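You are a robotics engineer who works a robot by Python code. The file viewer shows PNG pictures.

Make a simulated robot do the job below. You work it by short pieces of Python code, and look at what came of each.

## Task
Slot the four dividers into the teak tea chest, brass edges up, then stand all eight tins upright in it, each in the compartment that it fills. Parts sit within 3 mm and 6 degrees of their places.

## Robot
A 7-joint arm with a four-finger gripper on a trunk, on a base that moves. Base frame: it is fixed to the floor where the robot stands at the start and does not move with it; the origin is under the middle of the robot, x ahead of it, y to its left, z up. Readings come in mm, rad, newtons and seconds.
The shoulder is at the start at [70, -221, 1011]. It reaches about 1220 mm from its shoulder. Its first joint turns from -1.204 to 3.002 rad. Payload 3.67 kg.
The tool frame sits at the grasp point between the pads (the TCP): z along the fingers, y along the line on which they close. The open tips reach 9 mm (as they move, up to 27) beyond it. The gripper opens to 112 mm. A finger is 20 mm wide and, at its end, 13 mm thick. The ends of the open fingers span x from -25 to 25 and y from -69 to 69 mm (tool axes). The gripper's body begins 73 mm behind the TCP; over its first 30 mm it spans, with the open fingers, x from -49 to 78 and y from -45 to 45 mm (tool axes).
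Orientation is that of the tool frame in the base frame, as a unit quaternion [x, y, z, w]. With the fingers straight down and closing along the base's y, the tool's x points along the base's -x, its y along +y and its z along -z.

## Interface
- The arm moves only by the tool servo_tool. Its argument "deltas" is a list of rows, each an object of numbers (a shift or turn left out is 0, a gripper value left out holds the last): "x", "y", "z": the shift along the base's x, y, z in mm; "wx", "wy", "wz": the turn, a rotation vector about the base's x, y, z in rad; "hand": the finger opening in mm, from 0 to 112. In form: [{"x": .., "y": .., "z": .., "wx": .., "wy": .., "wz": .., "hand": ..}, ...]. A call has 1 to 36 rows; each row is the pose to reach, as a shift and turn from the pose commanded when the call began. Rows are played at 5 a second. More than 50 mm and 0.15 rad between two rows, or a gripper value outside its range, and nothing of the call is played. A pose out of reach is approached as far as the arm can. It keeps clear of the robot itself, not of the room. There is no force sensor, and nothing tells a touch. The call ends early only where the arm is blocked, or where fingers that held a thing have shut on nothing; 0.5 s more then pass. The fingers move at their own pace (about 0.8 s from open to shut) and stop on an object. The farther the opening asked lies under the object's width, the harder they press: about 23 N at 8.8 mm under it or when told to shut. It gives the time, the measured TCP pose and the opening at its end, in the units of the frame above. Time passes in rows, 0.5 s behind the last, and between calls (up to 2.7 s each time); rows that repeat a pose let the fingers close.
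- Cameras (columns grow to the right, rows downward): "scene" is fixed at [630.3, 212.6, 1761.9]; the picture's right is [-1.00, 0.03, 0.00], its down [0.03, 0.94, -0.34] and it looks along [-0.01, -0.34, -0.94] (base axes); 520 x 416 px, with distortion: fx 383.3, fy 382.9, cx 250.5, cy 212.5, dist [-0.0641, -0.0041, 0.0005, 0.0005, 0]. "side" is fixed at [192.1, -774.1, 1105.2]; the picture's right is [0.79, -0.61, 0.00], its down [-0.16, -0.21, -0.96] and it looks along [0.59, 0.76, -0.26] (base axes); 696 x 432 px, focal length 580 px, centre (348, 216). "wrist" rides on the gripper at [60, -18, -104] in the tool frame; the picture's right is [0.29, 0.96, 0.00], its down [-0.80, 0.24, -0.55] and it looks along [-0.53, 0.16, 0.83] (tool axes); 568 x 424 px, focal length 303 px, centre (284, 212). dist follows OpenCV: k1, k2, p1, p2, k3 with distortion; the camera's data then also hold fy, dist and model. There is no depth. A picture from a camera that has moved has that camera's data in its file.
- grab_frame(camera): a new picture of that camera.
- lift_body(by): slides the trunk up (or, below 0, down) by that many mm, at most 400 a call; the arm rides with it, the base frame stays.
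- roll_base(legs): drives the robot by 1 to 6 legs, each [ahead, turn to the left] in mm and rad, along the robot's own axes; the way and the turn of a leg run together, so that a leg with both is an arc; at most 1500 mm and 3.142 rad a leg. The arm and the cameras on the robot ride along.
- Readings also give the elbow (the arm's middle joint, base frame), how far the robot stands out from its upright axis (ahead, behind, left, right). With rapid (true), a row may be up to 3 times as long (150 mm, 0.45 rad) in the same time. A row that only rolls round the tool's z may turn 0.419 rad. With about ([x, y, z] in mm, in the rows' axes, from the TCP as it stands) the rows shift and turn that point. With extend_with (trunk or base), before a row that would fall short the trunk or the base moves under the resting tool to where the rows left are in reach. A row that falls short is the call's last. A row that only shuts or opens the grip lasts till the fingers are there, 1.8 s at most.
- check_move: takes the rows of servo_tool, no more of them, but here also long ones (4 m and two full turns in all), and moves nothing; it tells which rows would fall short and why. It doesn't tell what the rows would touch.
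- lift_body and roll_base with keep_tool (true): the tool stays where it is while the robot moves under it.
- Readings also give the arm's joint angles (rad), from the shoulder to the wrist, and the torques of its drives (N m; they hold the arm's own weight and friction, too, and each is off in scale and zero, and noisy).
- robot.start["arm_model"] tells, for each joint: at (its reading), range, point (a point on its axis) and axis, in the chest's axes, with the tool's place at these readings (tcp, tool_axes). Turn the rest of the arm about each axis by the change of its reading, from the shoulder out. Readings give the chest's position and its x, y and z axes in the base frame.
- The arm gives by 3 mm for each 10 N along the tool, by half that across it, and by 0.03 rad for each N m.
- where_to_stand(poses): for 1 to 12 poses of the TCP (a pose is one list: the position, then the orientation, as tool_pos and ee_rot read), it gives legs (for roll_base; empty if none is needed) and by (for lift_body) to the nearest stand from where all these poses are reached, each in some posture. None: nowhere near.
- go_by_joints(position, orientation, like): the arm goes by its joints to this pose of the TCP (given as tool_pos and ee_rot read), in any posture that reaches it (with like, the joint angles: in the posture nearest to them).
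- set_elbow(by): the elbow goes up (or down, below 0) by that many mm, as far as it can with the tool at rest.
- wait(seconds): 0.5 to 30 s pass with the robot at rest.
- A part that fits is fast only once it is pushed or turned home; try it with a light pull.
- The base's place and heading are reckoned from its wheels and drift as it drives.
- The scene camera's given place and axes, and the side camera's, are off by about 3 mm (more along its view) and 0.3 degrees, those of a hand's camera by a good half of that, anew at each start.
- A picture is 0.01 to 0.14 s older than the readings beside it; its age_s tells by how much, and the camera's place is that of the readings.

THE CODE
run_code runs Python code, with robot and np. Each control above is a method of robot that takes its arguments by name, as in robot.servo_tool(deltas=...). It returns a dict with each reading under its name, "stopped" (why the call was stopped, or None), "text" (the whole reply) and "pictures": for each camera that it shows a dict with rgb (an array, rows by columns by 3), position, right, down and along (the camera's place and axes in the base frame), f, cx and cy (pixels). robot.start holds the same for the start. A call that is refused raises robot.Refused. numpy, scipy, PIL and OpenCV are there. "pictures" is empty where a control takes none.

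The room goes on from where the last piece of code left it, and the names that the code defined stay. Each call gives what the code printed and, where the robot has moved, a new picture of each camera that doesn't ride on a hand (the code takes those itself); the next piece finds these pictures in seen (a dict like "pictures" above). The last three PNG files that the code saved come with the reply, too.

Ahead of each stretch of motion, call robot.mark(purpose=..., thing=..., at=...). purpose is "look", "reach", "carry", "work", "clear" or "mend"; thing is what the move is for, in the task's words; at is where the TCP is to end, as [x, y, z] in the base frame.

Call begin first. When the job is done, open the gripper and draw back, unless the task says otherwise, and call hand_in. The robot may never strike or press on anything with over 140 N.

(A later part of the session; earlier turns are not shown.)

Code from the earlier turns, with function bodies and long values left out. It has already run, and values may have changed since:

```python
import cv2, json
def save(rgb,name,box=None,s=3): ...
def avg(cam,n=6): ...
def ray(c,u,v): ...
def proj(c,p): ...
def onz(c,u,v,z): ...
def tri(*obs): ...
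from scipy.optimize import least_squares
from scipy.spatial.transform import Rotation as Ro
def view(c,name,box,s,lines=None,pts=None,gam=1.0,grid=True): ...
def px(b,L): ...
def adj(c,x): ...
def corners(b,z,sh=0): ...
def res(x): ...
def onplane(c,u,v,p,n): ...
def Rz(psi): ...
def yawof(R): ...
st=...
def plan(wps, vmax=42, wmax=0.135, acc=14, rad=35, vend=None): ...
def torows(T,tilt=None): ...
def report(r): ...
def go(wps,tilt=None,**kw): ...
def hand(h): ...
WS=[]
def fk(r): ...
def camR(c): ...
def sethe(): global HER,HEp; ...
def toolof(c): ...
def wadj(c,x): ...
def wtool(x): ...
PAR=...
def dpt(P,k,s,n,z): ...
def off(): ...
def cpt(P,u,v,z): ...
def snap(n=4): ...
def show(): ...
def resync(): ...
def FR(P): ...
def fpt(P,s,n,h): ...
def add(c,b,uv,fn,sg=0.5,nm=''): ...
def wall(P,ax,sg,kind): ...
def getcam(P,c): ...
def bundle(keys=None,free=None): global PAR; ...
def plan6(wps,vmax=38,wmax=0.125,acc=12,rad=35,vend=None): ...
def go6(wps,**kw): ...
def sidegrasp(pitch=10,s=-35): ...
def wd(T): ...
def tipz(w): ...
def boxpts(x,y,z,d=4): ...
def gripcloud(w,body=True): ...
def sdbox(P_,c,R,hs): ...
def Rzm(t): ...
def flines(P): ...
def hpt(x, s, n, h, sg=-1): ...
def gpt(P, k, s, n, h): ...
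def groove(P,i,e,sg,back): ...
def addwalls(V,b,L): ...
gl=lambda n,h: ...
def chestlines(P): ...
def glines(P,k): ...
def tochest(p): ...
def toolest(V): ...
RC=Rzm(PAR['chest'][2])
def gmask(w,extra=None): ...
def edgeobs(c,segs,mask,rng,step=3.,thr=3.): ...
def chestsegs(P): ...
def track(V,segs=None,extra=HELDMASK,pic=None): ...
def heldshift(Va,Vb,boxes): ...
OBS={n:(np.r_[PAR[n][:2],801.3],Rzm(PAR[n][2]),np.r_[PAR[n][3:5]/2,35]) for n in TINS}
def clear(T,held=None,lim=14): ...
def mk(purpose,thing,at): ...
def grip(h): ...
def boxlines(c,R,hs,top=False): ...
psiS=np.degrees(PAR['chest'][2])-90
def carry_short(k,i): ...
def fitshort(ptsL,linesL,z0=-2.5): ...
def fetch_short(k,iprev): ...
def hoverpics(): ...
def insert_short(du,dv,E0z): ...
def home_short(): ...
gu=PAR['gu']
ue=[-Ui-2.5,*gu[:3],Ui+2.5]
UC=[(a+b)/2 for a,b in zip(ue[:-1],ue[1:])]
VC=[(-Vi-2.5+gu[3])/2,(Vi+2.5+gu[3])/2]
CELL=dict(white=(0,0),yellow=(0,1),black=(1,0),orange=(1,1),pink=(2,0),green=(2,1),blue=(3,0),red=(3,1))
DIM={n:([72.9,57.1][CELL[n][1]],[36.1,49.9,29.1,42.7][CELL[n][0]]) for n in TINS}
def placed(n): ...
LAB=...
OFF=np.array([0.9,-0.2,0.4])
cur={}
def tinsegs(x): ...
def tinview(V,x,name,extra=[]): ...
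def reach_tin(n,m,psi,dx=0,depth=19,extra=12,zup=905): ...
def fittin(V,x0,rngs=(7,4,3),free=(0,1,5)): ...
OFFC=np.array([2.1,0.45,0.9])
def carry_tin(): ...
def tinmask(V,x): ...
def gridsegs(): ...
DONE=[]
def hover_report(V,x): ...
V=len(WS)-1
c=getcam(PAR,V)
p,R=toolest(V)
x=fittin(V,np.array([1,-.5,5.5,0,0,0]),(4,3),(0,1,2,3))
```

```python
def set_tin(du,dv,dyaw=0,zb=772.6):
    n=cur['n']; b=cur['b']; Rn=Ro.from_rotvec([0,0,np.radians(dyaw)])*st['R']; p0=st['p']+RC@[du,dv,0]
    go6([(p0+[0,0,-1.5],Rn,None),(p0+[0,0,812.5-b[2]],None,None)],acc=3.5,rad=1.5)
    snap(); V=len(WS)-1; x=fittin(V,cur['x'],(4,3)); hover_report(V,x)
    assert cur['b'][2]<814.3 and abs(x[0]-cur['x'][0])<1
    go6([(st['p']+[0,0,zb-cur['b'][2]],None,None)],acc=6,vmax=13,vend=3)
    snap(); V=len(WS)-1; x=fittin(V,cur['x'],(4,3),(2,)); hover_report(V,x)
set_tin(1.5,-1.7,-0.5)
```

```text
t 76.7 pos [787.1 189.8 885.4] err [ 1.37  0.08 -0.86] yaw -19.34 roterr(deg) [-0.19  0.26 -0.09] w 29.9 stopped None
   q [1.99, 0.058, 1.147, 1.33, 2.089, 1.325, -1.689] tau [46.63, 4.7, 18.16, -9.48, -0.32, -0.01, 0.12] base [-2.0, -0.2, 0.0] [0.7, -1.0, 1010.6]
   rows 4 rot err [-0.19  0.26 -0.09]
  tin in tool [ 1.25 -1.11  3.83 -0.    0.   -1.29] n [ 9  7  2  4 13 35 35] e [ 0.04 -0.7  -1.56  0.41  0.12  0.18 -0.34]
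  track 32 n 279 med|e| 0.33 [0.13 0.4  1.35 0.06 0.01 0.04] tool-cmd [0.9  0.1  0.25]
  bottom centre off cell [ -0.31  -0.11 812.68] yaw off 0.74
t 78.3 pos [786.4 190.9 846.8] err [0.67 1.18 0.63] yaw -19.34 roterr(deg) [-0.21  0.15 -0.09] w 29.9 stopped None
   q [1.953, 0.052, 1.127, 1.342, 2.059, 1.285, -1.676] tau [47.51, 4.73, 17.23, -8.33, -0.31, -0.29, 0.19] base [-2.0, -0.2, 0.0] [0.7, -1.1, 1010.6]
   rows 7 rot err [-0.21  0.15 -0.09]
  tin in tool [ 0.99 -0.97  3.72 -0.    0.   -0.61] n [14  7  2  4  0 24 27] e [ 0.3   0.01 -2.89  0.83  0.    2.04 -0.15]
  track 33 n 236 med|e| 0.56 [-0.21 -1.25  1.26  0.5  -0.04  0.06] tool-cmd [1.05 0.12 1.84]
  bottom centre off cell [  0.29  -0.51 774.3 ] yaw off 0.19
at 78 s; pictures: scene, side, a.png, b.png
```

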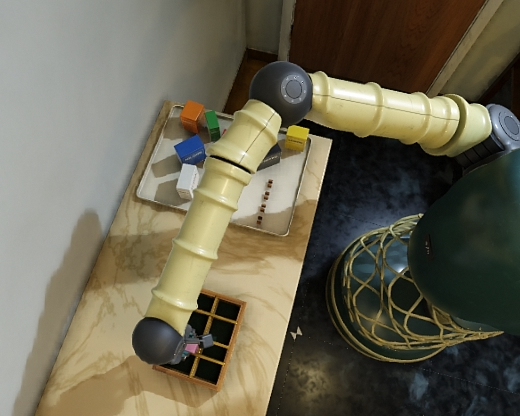

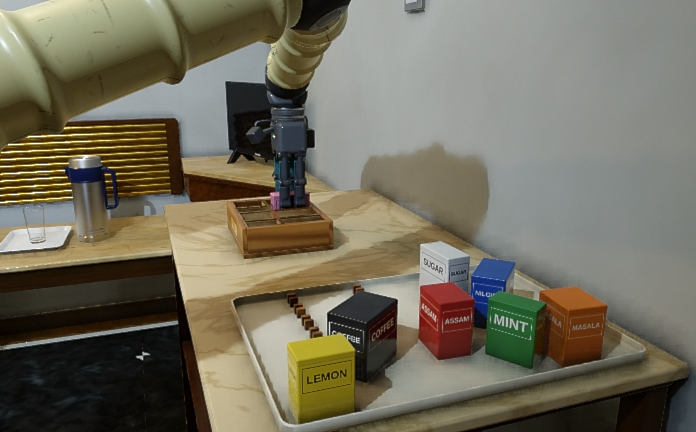

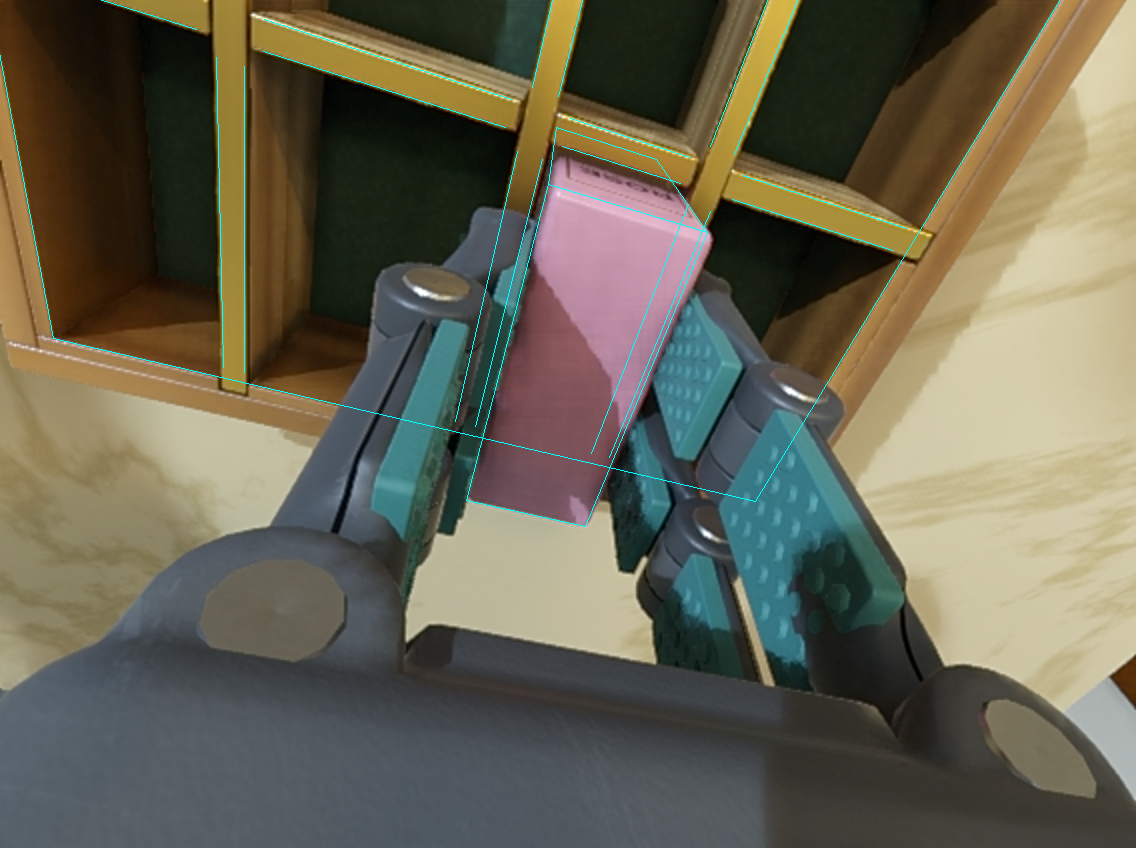

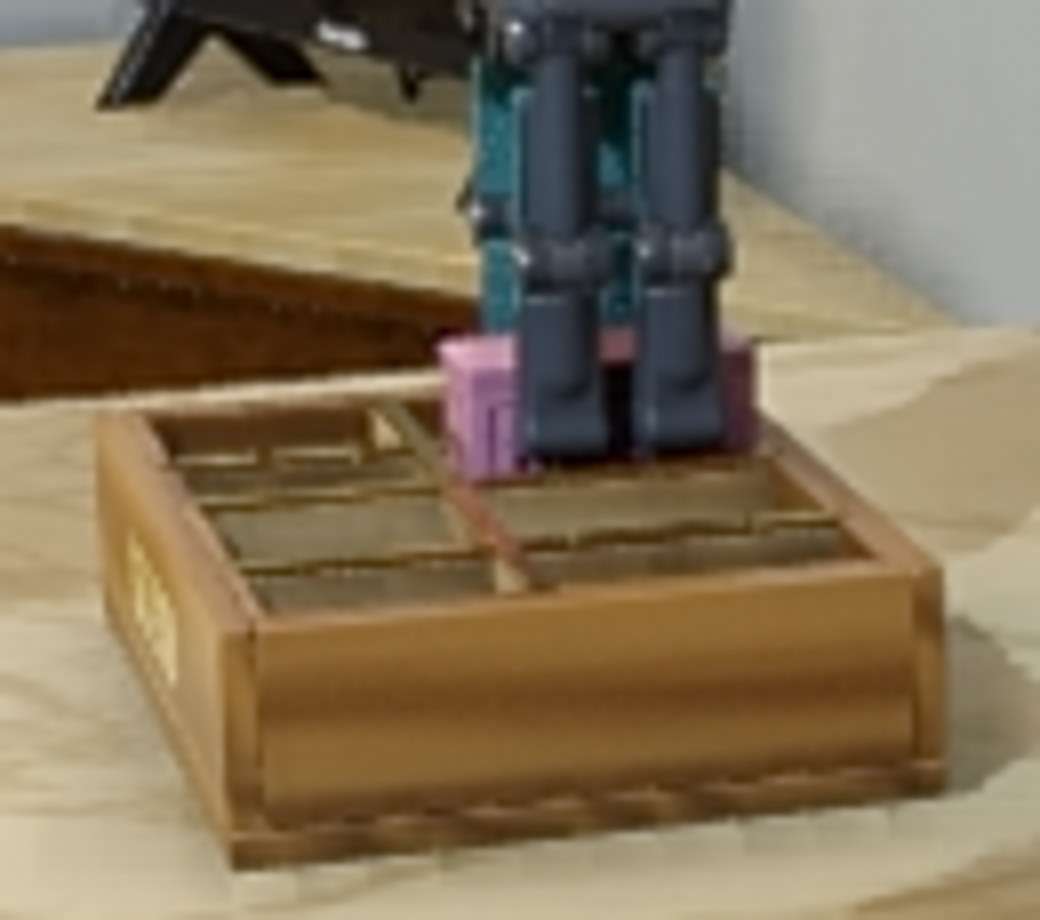

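```python
def release_tin(extra=11):
    n=cur['n']; mk('clear',LAB[n],np.r_[st['p'][:2],905]); grip(2*cur['hy']+extra); OBS[n]=placed(n); DONE.append(n)
    snap(2); fittin(len(WS)-1,cur['x'],(5,3),(2,))
release_tin()
reach_tin('blue','l',np.degrees(PAR['blue'][2])-90,zup=912)
```

```text
t 78.8 width 39.4 err [0.97 1.18 0.33] None
  tin in tool [ 0.99 -0.97  3.88 -0.    0.   -0.61] n [12  8  4  9  3 26 27] e [ 1.34  0.13 -1.2   0.8   2.    2.11 -0.47]
{'g:c2': 3.3, 'g:c1': 3.3, 'g:pink': 4.8, 'g:blue': 6.0}
t 83.6 pos [ 781.7 -322.3  837.7] err [0.76 0.21 0.03] yaw -62.26 roterr(deg) [-0.06 -0.1   0.16] w 84.4 stopped None
   q [2.154, 0.81, 0.827, 1.689, 1.939, 1.25, -1.382] tau [39.47, -14.16, 19.07, -6.5, 0.03, -0.02, 0.11] base [-2.0, -0.2, 0.0] [0.5, -1.1, 1010.8]
   rows 19 rot err [-0.06 -0.1   0.16]
  view 35 cmd [ 780.94 -322.51  837.67] -62.43 cam-cmd [ 0.72  0.01 -0.75] yaw -62.44 tilt [ 0.06 -0.1 ] | fk-cmd [0.96 0.52 0.76] yaw -62.38
  tin in tool [-0.24 -0.9   1.77  0.    0.   -0.12] n [33 29  2  1 34 35 30] e [-0.61 -1.91 -1.26  1.55  0.75  0.46 -0.97]
at 84 s; pictures: scene, side, a.png
```

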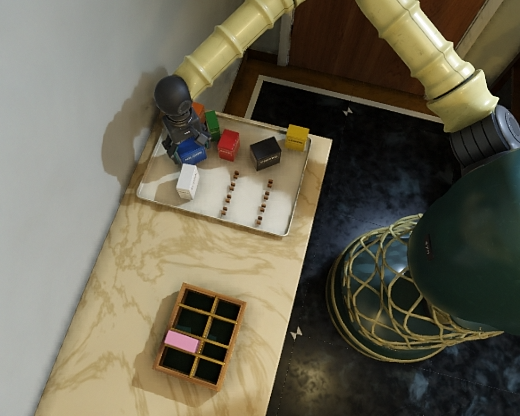

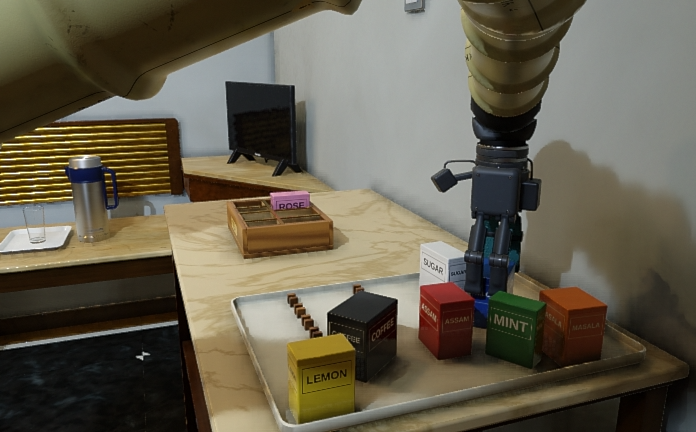

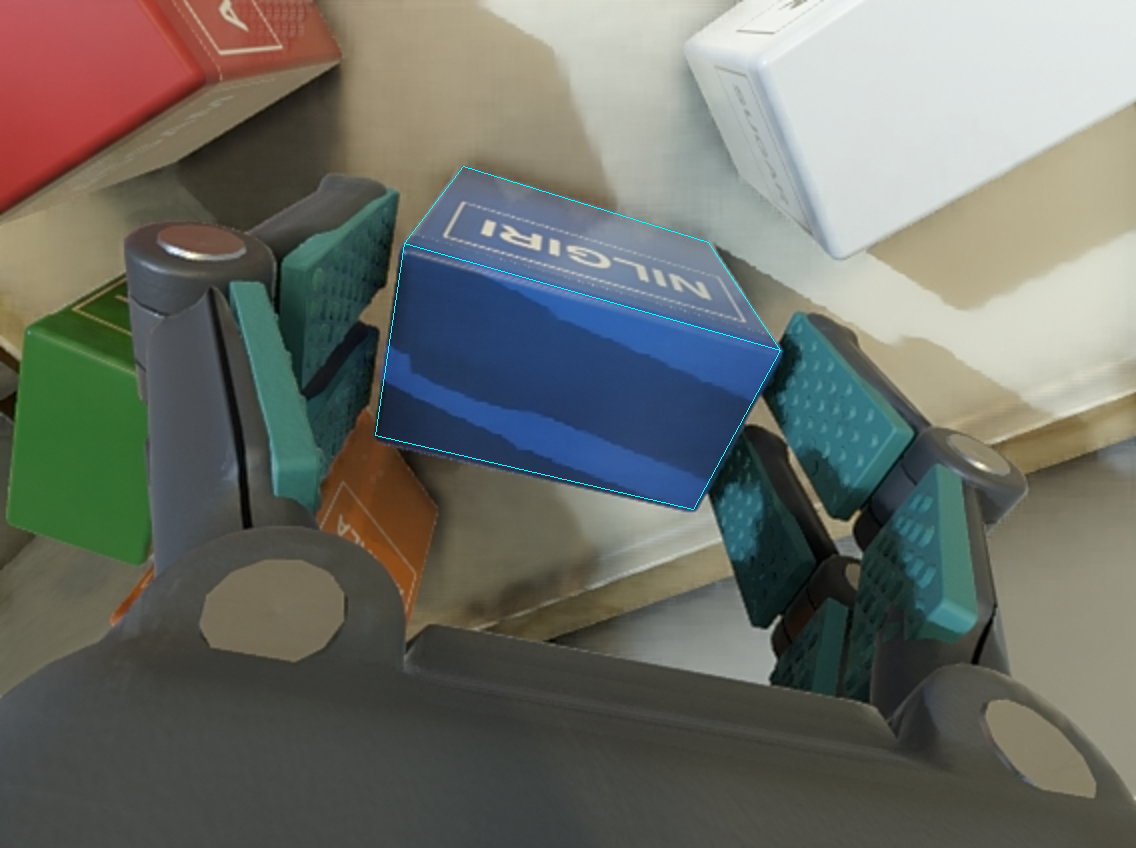

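```python
TH=71.5; ZT=837.7
def tinsegs(x):
    hx,hy=cur['hx'],cur['hy']; Rr=Ro.from_rotvec(x[3:6]); f=lambda a,b,h:x[:3]+Rr.apply([a*(hx-.2*h),b*(hy-.2*h),TH*h])
    return [(f(1,-1,0),f(1,1,0),'e'),(f(-1,-1,0),f(-1,1,0),'e'),(f(1,-1,0),f(-1,-1,0),'e'),(f(1,1,0),f(-1,1,0),'e'),(f(1,-1,1),f(1,1,1),'e'),(f(1,-1,0),f(1,-1,1),'e'),(f(1,1,0),f(1,1,1),'e')]
def placed(n): return (cpt(PAR,UC[CELL[n][0]],VC[CELL[n][1]],772.8+TH/2),RC,np.array([DIM[n][1]/2,DIM[n][0]/2,TH/2]))
OBS['pink']=placed('pink'); cur['x'][2]-=1.4
def carry_tin(offc):
    n=cur['n']; r=grip(0); assert abs(r['width']-2*cur['hy'])<3.5
    snap(); x0=cur['x']*[1,0,1,0,0,0]; cur['x']=fittin(len(WS)-1,x0,(4,3),(0,1,2)); cur['VG']=len(WS)-1
    OBS.pop(n,None); R=Rz(psiS-(90 if cur['m']=='l' else 0)); xb=np.array([cur['x'][0],cur['x'][1]*.8,cur['x'][2]+TH])
    g=np.r_[placed(n)[0][:2],823]-R.apply(xb)-offc; zup=882+xb[2]
    wps=[(np.r_[st['p'][:2],zup-5],None,None),(np.r_[g[:2],zup],R,None),(g,None,None)]
    kw=dict(vmax=38,wmax=0.125,acc=11,rad=34,vend=7); T,rows=plan6(wps,**kw)
    held=boxpts((xb[0]-cur['hx'],xb[0]+cur['hx']),(-cur['hy'],cur['hy']),(xb[2]-TH,xb[2]),6)
    cl=clear(T,held,lim=9); print(cl); ck=robot.check_move(deltas=rows)['text']; assert 'every row' in ck,ck
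    assert min(cl.values(),default=9)>2
    mk('carry',LAB[n],g-[0,0,50]); go6(wps,**kw); snap(); show(); V=len(WS)-1
    x=fittin(V,cur['x'],(4,3),(0,1,2)); cur['x']=x; hover_report(V,x)
def hover_report(V,x):
    n=cur['n']; p,R=track(V,segs=chestsegs(PAR)+gridsegs(),extra=tinmask(V,x))
    b=tochest(p+R.apply(x[:3]+[0,0,TH]))-[UC[CELL[n][0]],VC[CELL[n][1]],0]; cur['b']=b
    print('  bottom centre off cell',b,'yaw off %.2f'%((yawof(R)-np.degrees(x[5])-psiS+45)%90-45))
    tinview(V,x,'a.png',[(a,b_) for a,b_,_ in gridsegs()]+chestlines(PAR)[4:8])
    d=adj(avg('side'),PAR['D']); view(d,'b.png',(215,150,345,265),8,gam=.8)
carry_tin(np.array([1.2,0.2,0.2]))
```

```text
t 85.4 width 74.1 err [0.66 0.61 0.43] None
  tin in tool [-0.71 -0.08  0.97  0.    0.   -0.  ] n [21 24  0  0 32 20 23] e [ 0.38  0.05  0.    0.   -0.11  0.23  0.06]
{'held:pink': 8.2, 'held:wv-1': 6.2, 'held:wu1': 6.3, 'held:L': 5.9, 'held:c2': 5.8}
t 90.6 pos [799.3 233.3 896.1] err [1.09 1.04 0.83] yaw -108.71 roterr(deg) [-0.16  0.03  0.04] w 74.1 stopped None
   q [2.087, -0.094, 0.969, 1.204, 2.325, 1.248, -0.239] tau [46.62, 10.01, 13.15, -13.37, -0.02, -0.1, 0.13] base [-2.0, -0.2, 0.0] [0.2, -1.2, 1010.5]
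   rows 23 rot err [-0.16  0.03  0.04]
  view 37 cmd [798.21 232.26 895.27] -108.75 cam-cmd [1.26 1.4  0.66] yaw -108.75 tilt [-0.05 -0.12] | fk-cmd [0.49 0.25 0.33] yaw -108.75
  tin in tool [-0.41 -0.3   0.03  0.    0.   -0.  ] n [26 24  0  0 36 16 23] e [ 2.24 -0.39  0.    0.    0.1  -0.94  0.48]
  track 37 n 162 med|e| 0.27 [ 0.08 -0.3  -0.23 -0.03 -0.01 -0.12] tool-cmd [1.23 1.05 0.46]
  bottom centre off cell [  0.93   0.48 824.2 ] yaw off -0.12
at 91 s; pictures: scene, side, a.png, b.png
```

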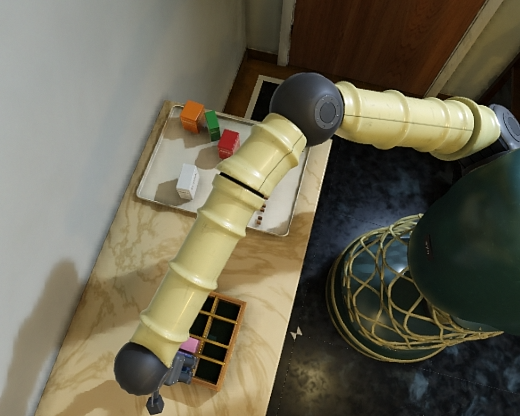

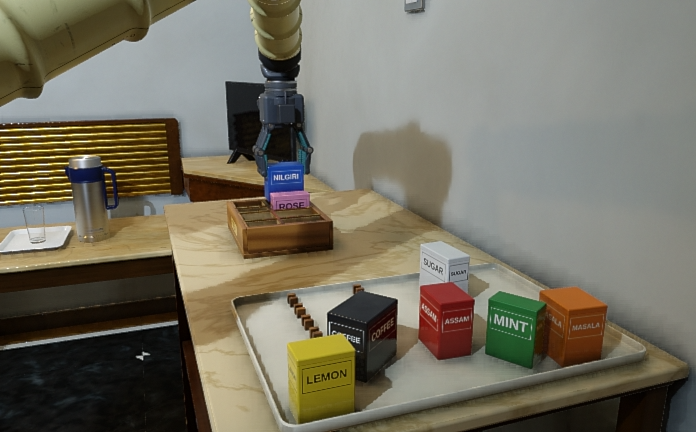

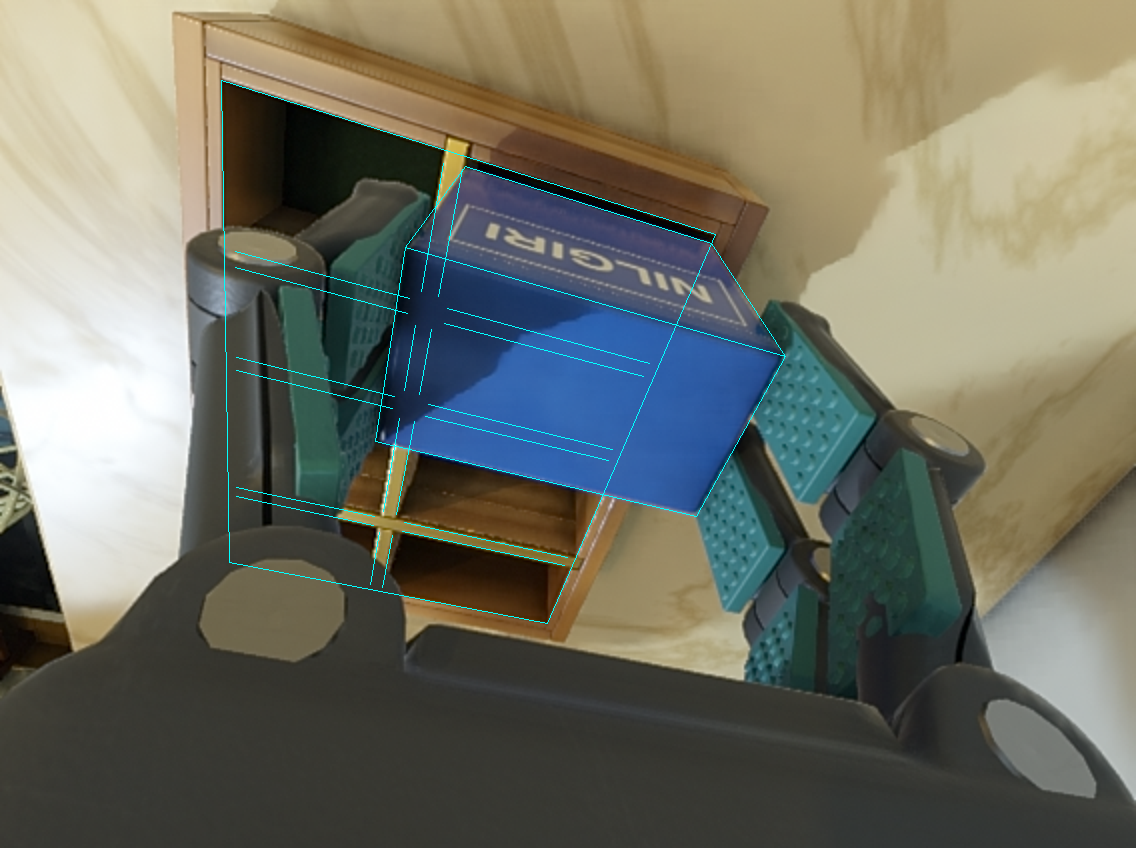

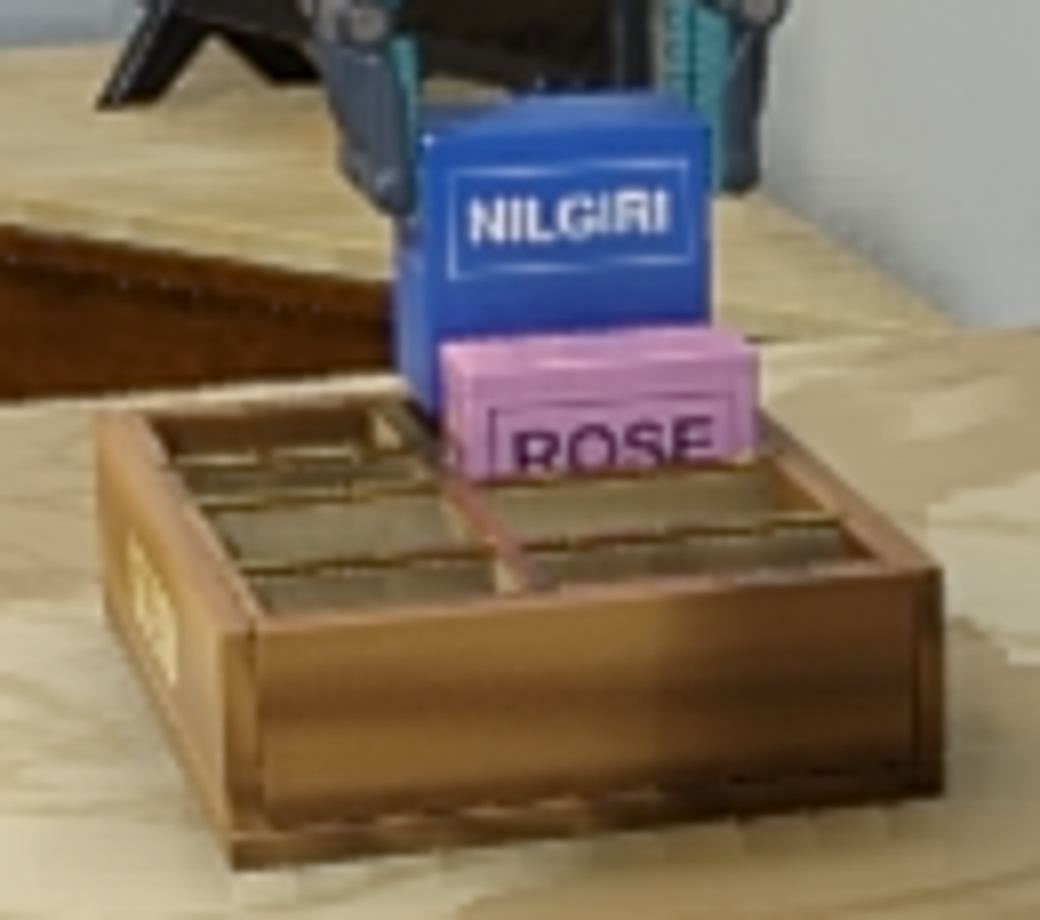

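```python
def set_tin(du=None,dv=None,dyaw=0,zb=772.6):
    n=cur['n']; b=cur['b']; Rn=Ro.from_rotvec([0,0,np.radians(dyaw)])*st['R']
    du=-b[0] if du is None else du; dv=-b[1] if dv is None else dv; p0=st['p']+RC@[du,dv,0]
    go6([(p0+[0,0,-1.5],Rn,None),(p0+[0,0,812.5-b[2]],None,None)],acc=3.5,rad=1.5)
    snap(); V=len(WS)-1; x=fittin(V,cur['x'],(4,3),(0,1,2)); hover_report(V,x)
    assert cur['b'][2]<814.5 and abs(x[0]-cur['x'][0])<1
    go6([(st['p']+[0,0,zb-(cur['b'][2]+812.5)/2],None,None)],acc=6,vmax=13,vend=3)
    snap(); V=len(WS)-1; x=fittin(V,cur['x'],(4,3),(2,)); hover_report(V,x)
set_tin(-.8,-.4)
```

```text
t 91.8 pos [798.6 230.8 883.9] err [ 0.27 -0.57  0.33] yaw -108.80 roterr(deg) [-0.07  0.09 -0.06] w 74.1 stopped None
   q [2.077, -0.093, 0.963, 1.211, 2.318, 1.234, -0.236] tau [46.73, 8.43, 13.27, -12.02, -0.09, -0.05, 0.15] base [-2.0, -0.2, 0.0] [0.3, -1.3, 1010.5]
   rows 4 rot err [-0.07  0.09 -0.06]
  tin in tool [ 0.82 -1.59 -0.96  0.    0.   -0.  ] n [22 24  0  0 36 11 22] e [ 0.   -0.11  0.    0.    0.19 -1.43  1.08]
  track 38 n 152 med|e| 0.30 [ 0.54 -0.29  0.14  0.01 -0.01 -0.21] tool-cmd [ 1.49  0.66 -0.12]
  bottom centre off cell [  1.01   1.01 812.9 ] yaw off -0.16
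Traceback (most recent call last):
  File "code48", line 10, in <module>
    set_tin(-.8,-.4)
    ~~~~~~~^^^^^^^^^
  File "code48", line 7, in set_tin
    assert cur['b'][2]<814.5 and abs(x[0]-cur['x'][0])<1
           ^^^^^^^^^^^^^^^^^^^^^^^^^^^^^^^^^^^^^^^^^^^^^
AssertionError
at 92 s; pictures: scene, side, a.png, b.png
```

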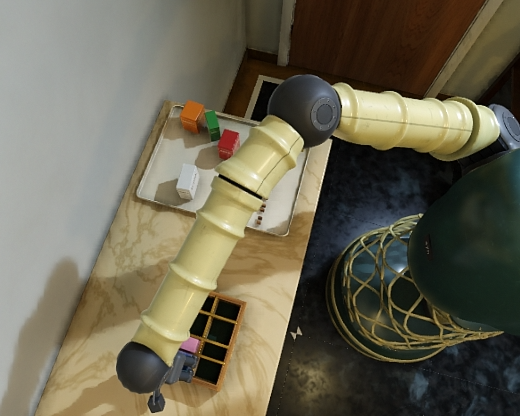

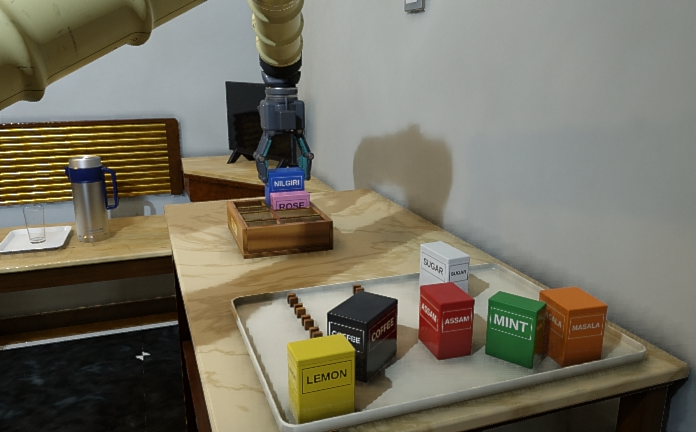

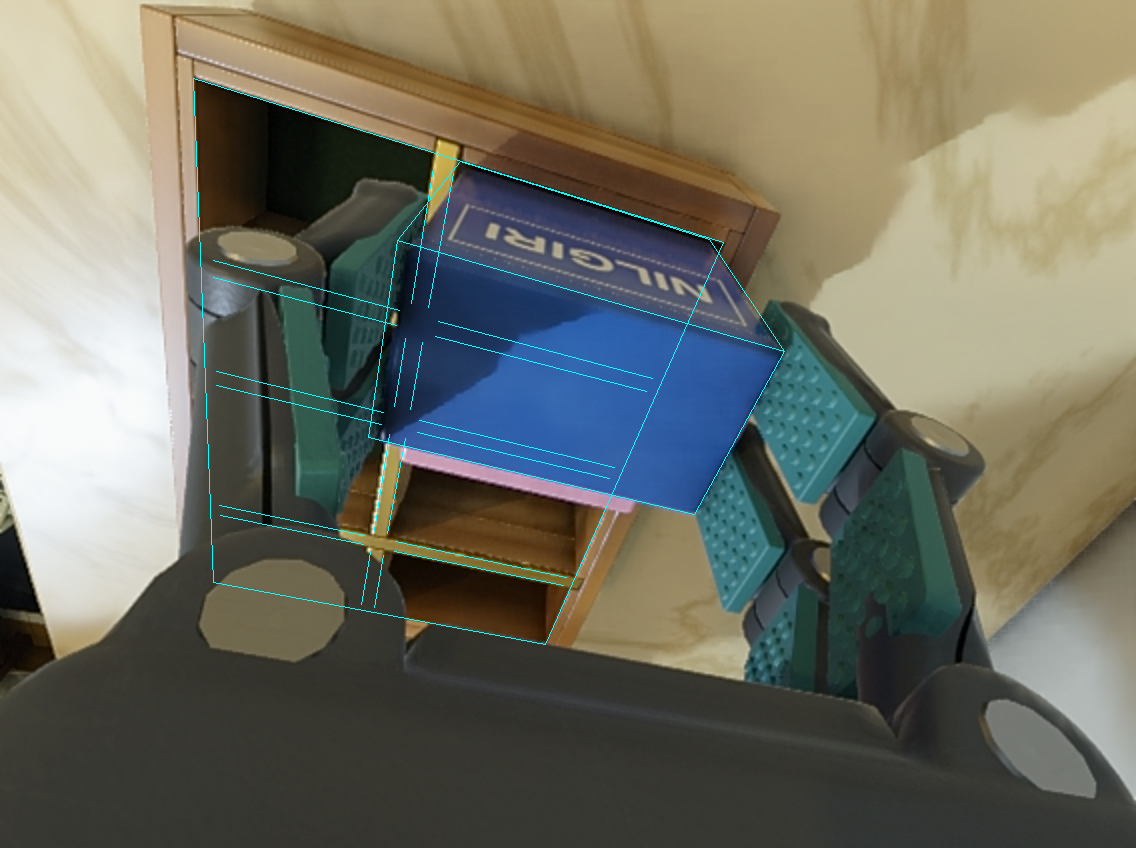

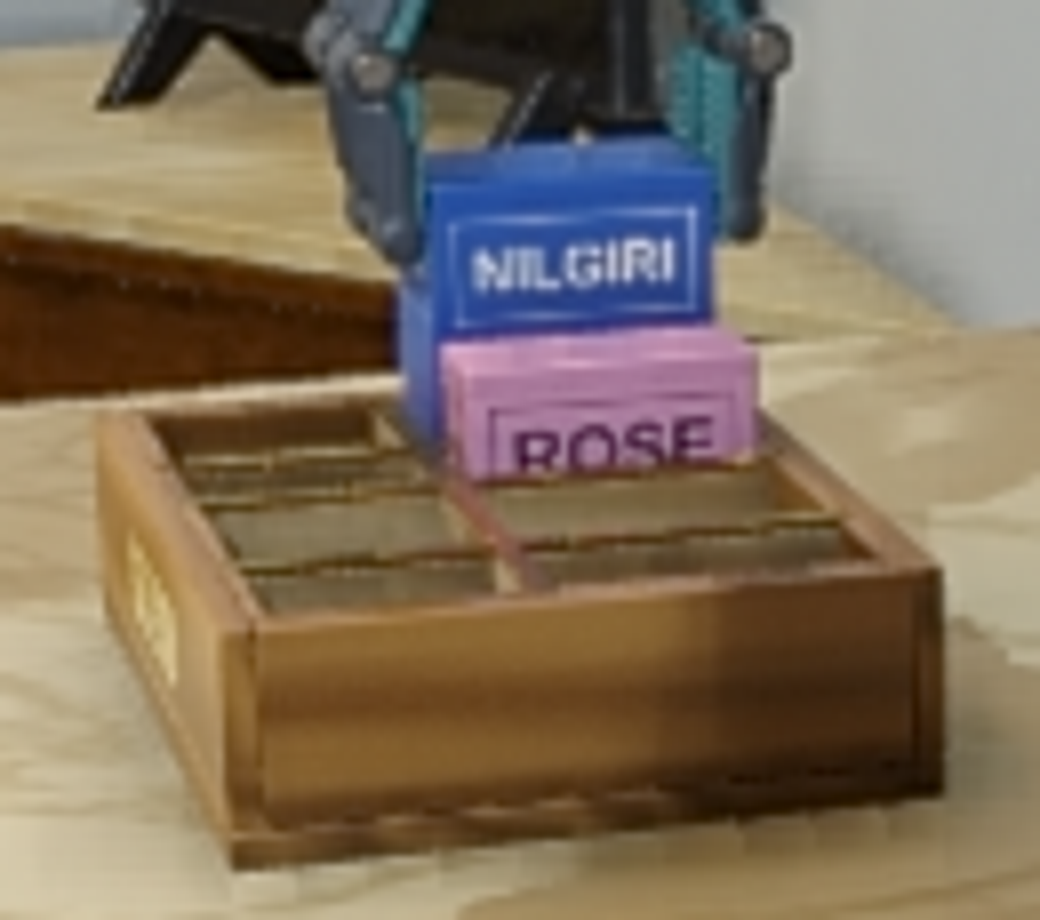

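```python
def labelbox():
    x=cur['x']; q=proj(wtool(PAR['W']),x[:3]+[cur['hx'],0,18]); return [(int(q[0]-16),int(q[1]-9),int(q[0]+16),int(q[1]+9))]
def lower_tin(zb=772.6):
    V0=len(WS)-1
    go6([(st['p']+[0,0,zb-(cur['b'][2]+812.5)/2],None,None)],acc=6,vmax=13,vend=3)
    snap(); V=len(WS)-1; print(heldshift(V0,V,labelbox())); hover_report(V,cur['x'])
def set_tin(du=None,dv=None,dyaw=0,zb=772.6):
    n=cur['n']; b=cur['b']; Rn=Ro.from_rotvec([0,0,np.radians(dyaw)])*st['R']; V0=len(WS)-1
    du=-b[0] if du is None else du; dv=-b[1] if dv is None else dv; p0=st['p']+RC@[du,dv,0]
    go6([(p0+[0,0,-1.5],Rn,None),(p0+[0,0,812.5-b[2]],None,None)],acc=3.5,rad=1.5)
    snap(); V=len(WS)-1; hs=heldshift(V0,V,labelbox()); print(hs); hover_report(V,cur['x'])
    assert cur['b'][2]<814.5 and abs(hs[0][0])+abs(hs[0][1])<=1
    lower_tin(zb)
hs=heldshift(37,38,labelbox()); print(hs); assert hs[0][:2]==(0,0)
hover_report(38,cur['x']); lower_tin()
```

```text
[(0, 0, 0.99)]
  track 38 n 152 med|e| 0.30 [ 0.54 -0.29  0.14  0.01 -0.01 -0.21] tool-cmd [ 1.49  0.66 -0.12]
  bottom centre off cell [ -0.23  -0.28 811.92] yaw off -0.16
t 93.6 pos [800.9 231.7 844.6] err [2.57 0.33 0.64] yaw -108.80 roterr(deg) [-0.07  0.09 -0.06] w 74.1 stopped None
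   q [2.044, -0.103, 0.932, 1.223, 2.306, 1.183, -0.229] tau [46.88, 8.58, 13.94, -12.13, -0.22, -0.03, 0.36] base [-2.0, -0.2, 0.0] [0.2, -1.4, 1010.4]
   rows 7 rot err [-0.07  0.09 -0.06]
[(0, 0, 0.72)]
  track 39 n 160 med|e| 0.28 [-0.15 -0.95  1.51  0.38 -0.01 -0.13] tool-cmd [2.28 0.27 0.75]
  bottom centre off cell [  0.19  -0.84 773.18] yaw off -0.18
at 94 s; pictures: scene, side, a.png, b.png
```

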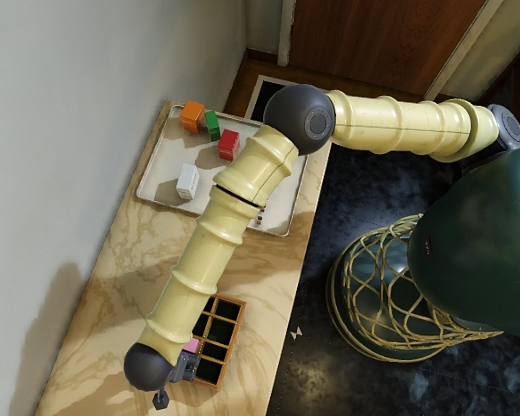

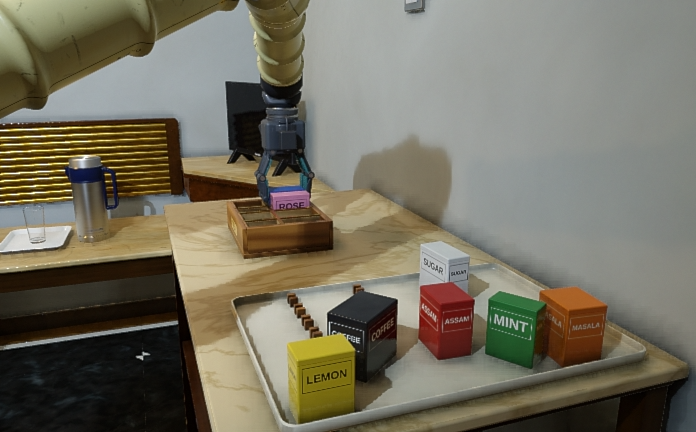

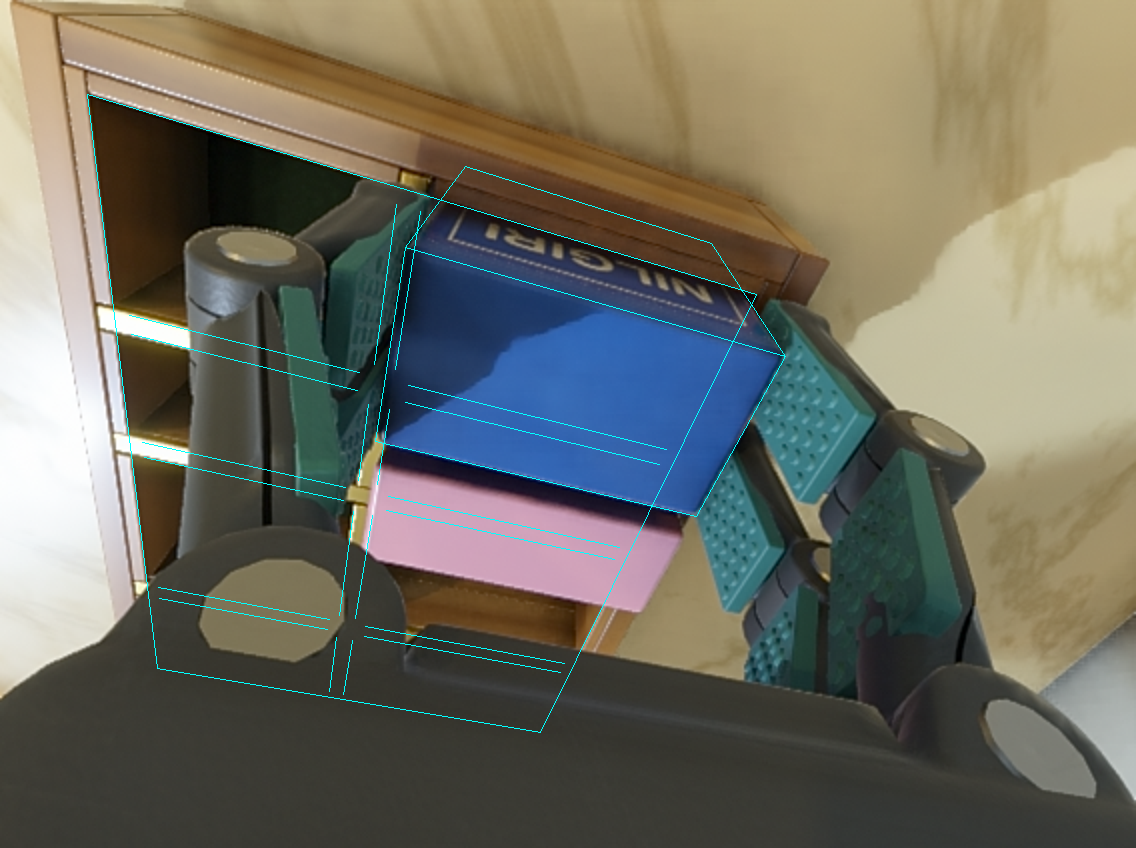

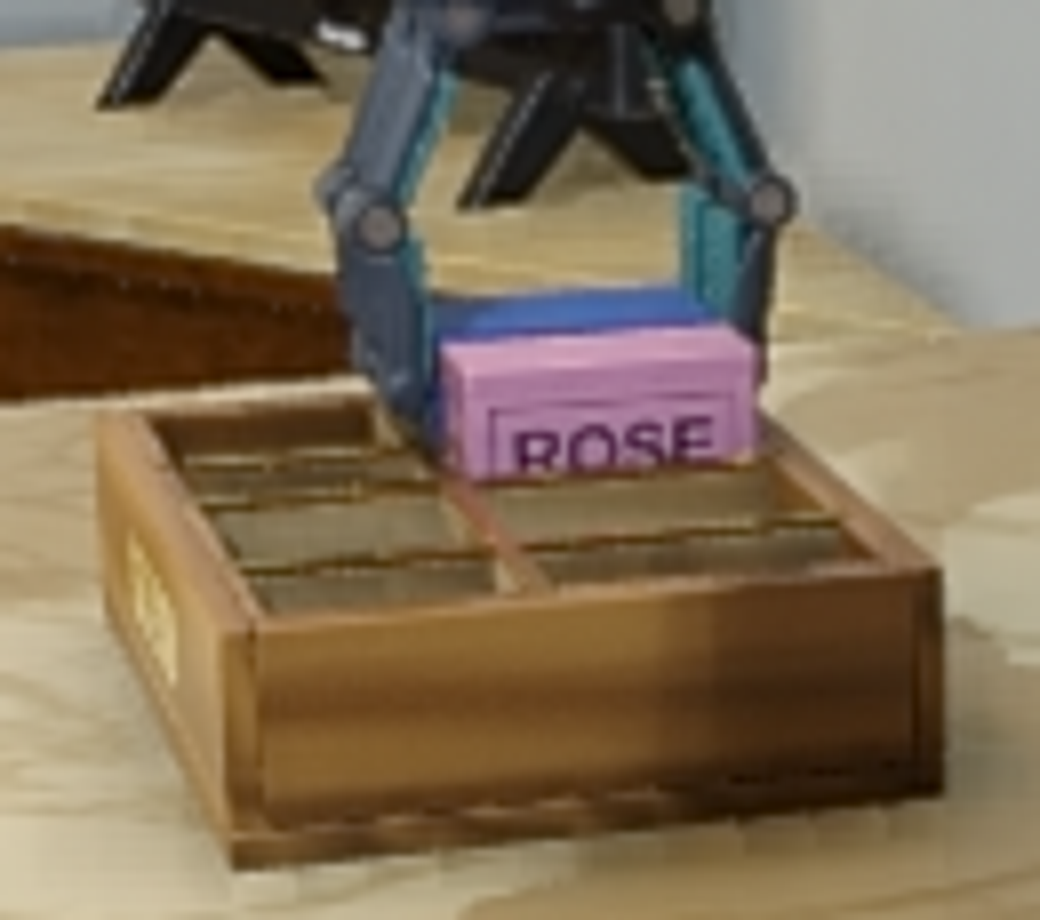

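```python
def reach_tin(n,m,psi,dx=0,depth=20,extra=12,zup=912):
    L_,W_=DIM[n]; wd_=W_ if m=='w' else L_
    R=Rz(psi); zt=tipz(wd_)-depth
    g=np.r_[PAR[n][:2],ZT+zt]+R.apply([dx,0,0])-OFF
    wps=[(np.r_[st['p'][:2],zup],None,None),(np.r_[g[:2],zup],R,wd_+extra),(g,None,None)]
    kw=dict(vmax=44,wmax=0.14,rad=32,vend=8); T,rows=plan6(wps,**kw)
    cl=clear(T,lim=9); print(cl); 
    ck=robot.check_move(deltas=rows)['text']; assert 'every row' in ck,ck
    assert min(v for k,v in cl.items() if k[2:] not in cur.get('ign',()))>2
    cur.clear(); cur.update(n=n,m=m,hx=(L_ if m=='w' else W_)/2,hy=wd_/2,depth=depth)
    mk('reach',LAB[n],g); go6(wps,**kw); snap(); show()
    cur['x']=fittin(len(WS)-1,np.array([-dx,0,zt,0,0,0])); tinview(len(WS)-1,cur['x'],'a.png')
release_tin()
reach_tin('red','w',np.degrees(PAR['red'][2])-180,dx=3)
```

```text
t 94.2 width 83.6 err [0.27 0.33 0.34] None
  tin in tool [-0.41 -0.3   0.03  0.    0.   -0.  ] n [24 28  0  0 27 22 23] e [-0.97 -0.07  0.    0.    0.21 -2.09 -0.49]
{'g:wv-1': 7.9, 'g:wu1': 7.9, 'g:L': 7.7, 'g:c2': 7.7, 'g:pink': 6.8, 'g:blue': 5.2, 'g:green': 5.5, 'g:red': 5.9}
t 98.7 pos [ 671.5 -337.8  842. ] err [-1.27 -0.19  0.04] yaw -110.04 roterr(deg) [ 0.16 -0.03 -0.09] w 54.8 stopped None
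   q [2.424, 0.876, 0.555, 1.969, 1.965, 1.138, -0.487] tau [32.7, -20.76, 17.87, -7.0, -0.19, -0.14, 0.15] base [-2.0, -0.2, 0.0] [0.5, -0.1, 1011.1]
   rows 21 rot err [ 0.16 -0.03 -0.09]
  view 41 cmd [ 672.77 -337.61  841.96] -109.96 cam-cmd [-0.82 -1.49 -0.5 ] yaw -109.99 tilt [0.01 0.03] | fk-cmd [-1.3   0.49 -0.33] yaw -110.01
  tin in tool [-1.92  0.23  4.66  0.    0.    0.09] n [19 14 16  5 21 35 28] e [ 2.14  0.64 -0.1   0.8  -0.29  0.02  0.86]
at 99 s; pictures: scene, side, a.png
```

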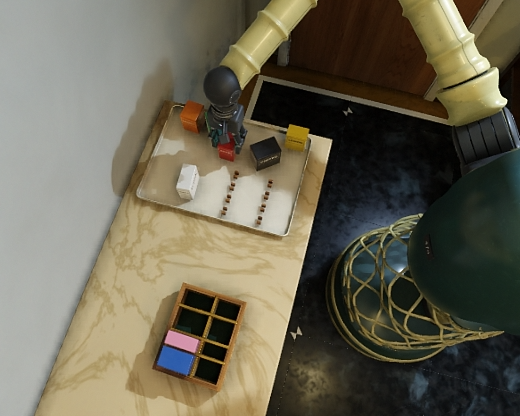

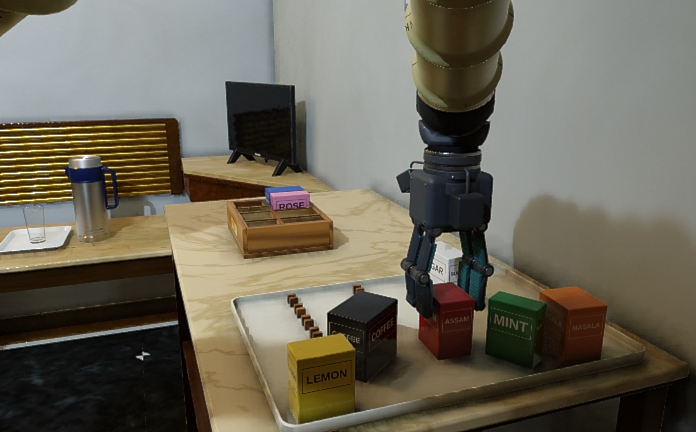

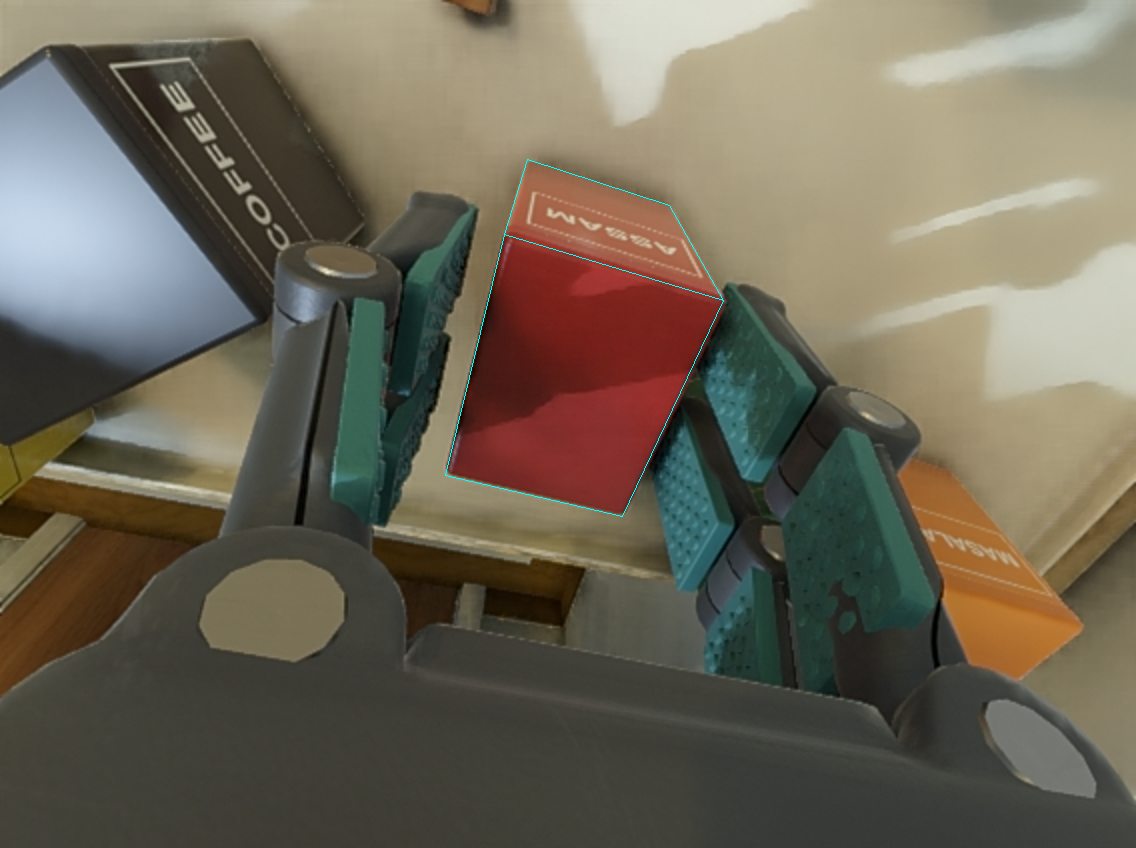

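```python
carry_tin(np.array([1.6,0.5,0.4]))
```

```text
t 99.7 width 44.1 err [ 0.53 -1.09  0.64] None
  tin in tool [-2.92 -0.52  5.27  0.    0.    0.  ] n [16 13  0  2 21 22 24] e [ 2.32  0.06  0.    1.44 -0.09  0.47  0.47]
{'held:blue': 8.4, 'held:wu1': 6.1, 'held:wv1': 5.8, 'held:L': 5.7, 'held:c2': 5.6}
t 105.1 pos [727.2 257.  900.6] err [1.41 0.91 1.23] yaw -18.89 roterr(deg) [-0.19  0.26 -0.14] w 44.1 stopped None
   q [2.039, -0.031, 1.162, 1.37, 2.135, 1.302, -1.587] tau [43.6, 8.73, 17.72, -9.74, -0.14, -0.02, 0.18] base [-2.0, -0.2, 0.0] [0.6, 0.4, 1011.2]
   rows 24 rot err [-0.19  0.26 -0.14]
  view 43 cmd [725.79 256.09 899.37] -18.75 cam-cmd [ 2.54  0.89 -0.91] yaw -18.92 tilt [-0.32 -0.28] | fk-cmd [2.59 0.67 0.48] yaw -19.02
  tin in tool [-2.69 -0.81  5.18  0.    0.    0.  ] n [10 13  0  2 21 23 25] e [-1.75  0.11  0.    1.71  0.11  0.04 -0.79]
  track 43 n 296 med|e| 0.53 [-0.33 -0.78  0.97  0.34 -0.04  0.02] tool-cmd [2.27 0.76 0.08]
  bottom centre off cell [  0.02   0.07 822.76] yaw off -0.15
at 105 s; pictures: scene, side, a.png, b.png
```

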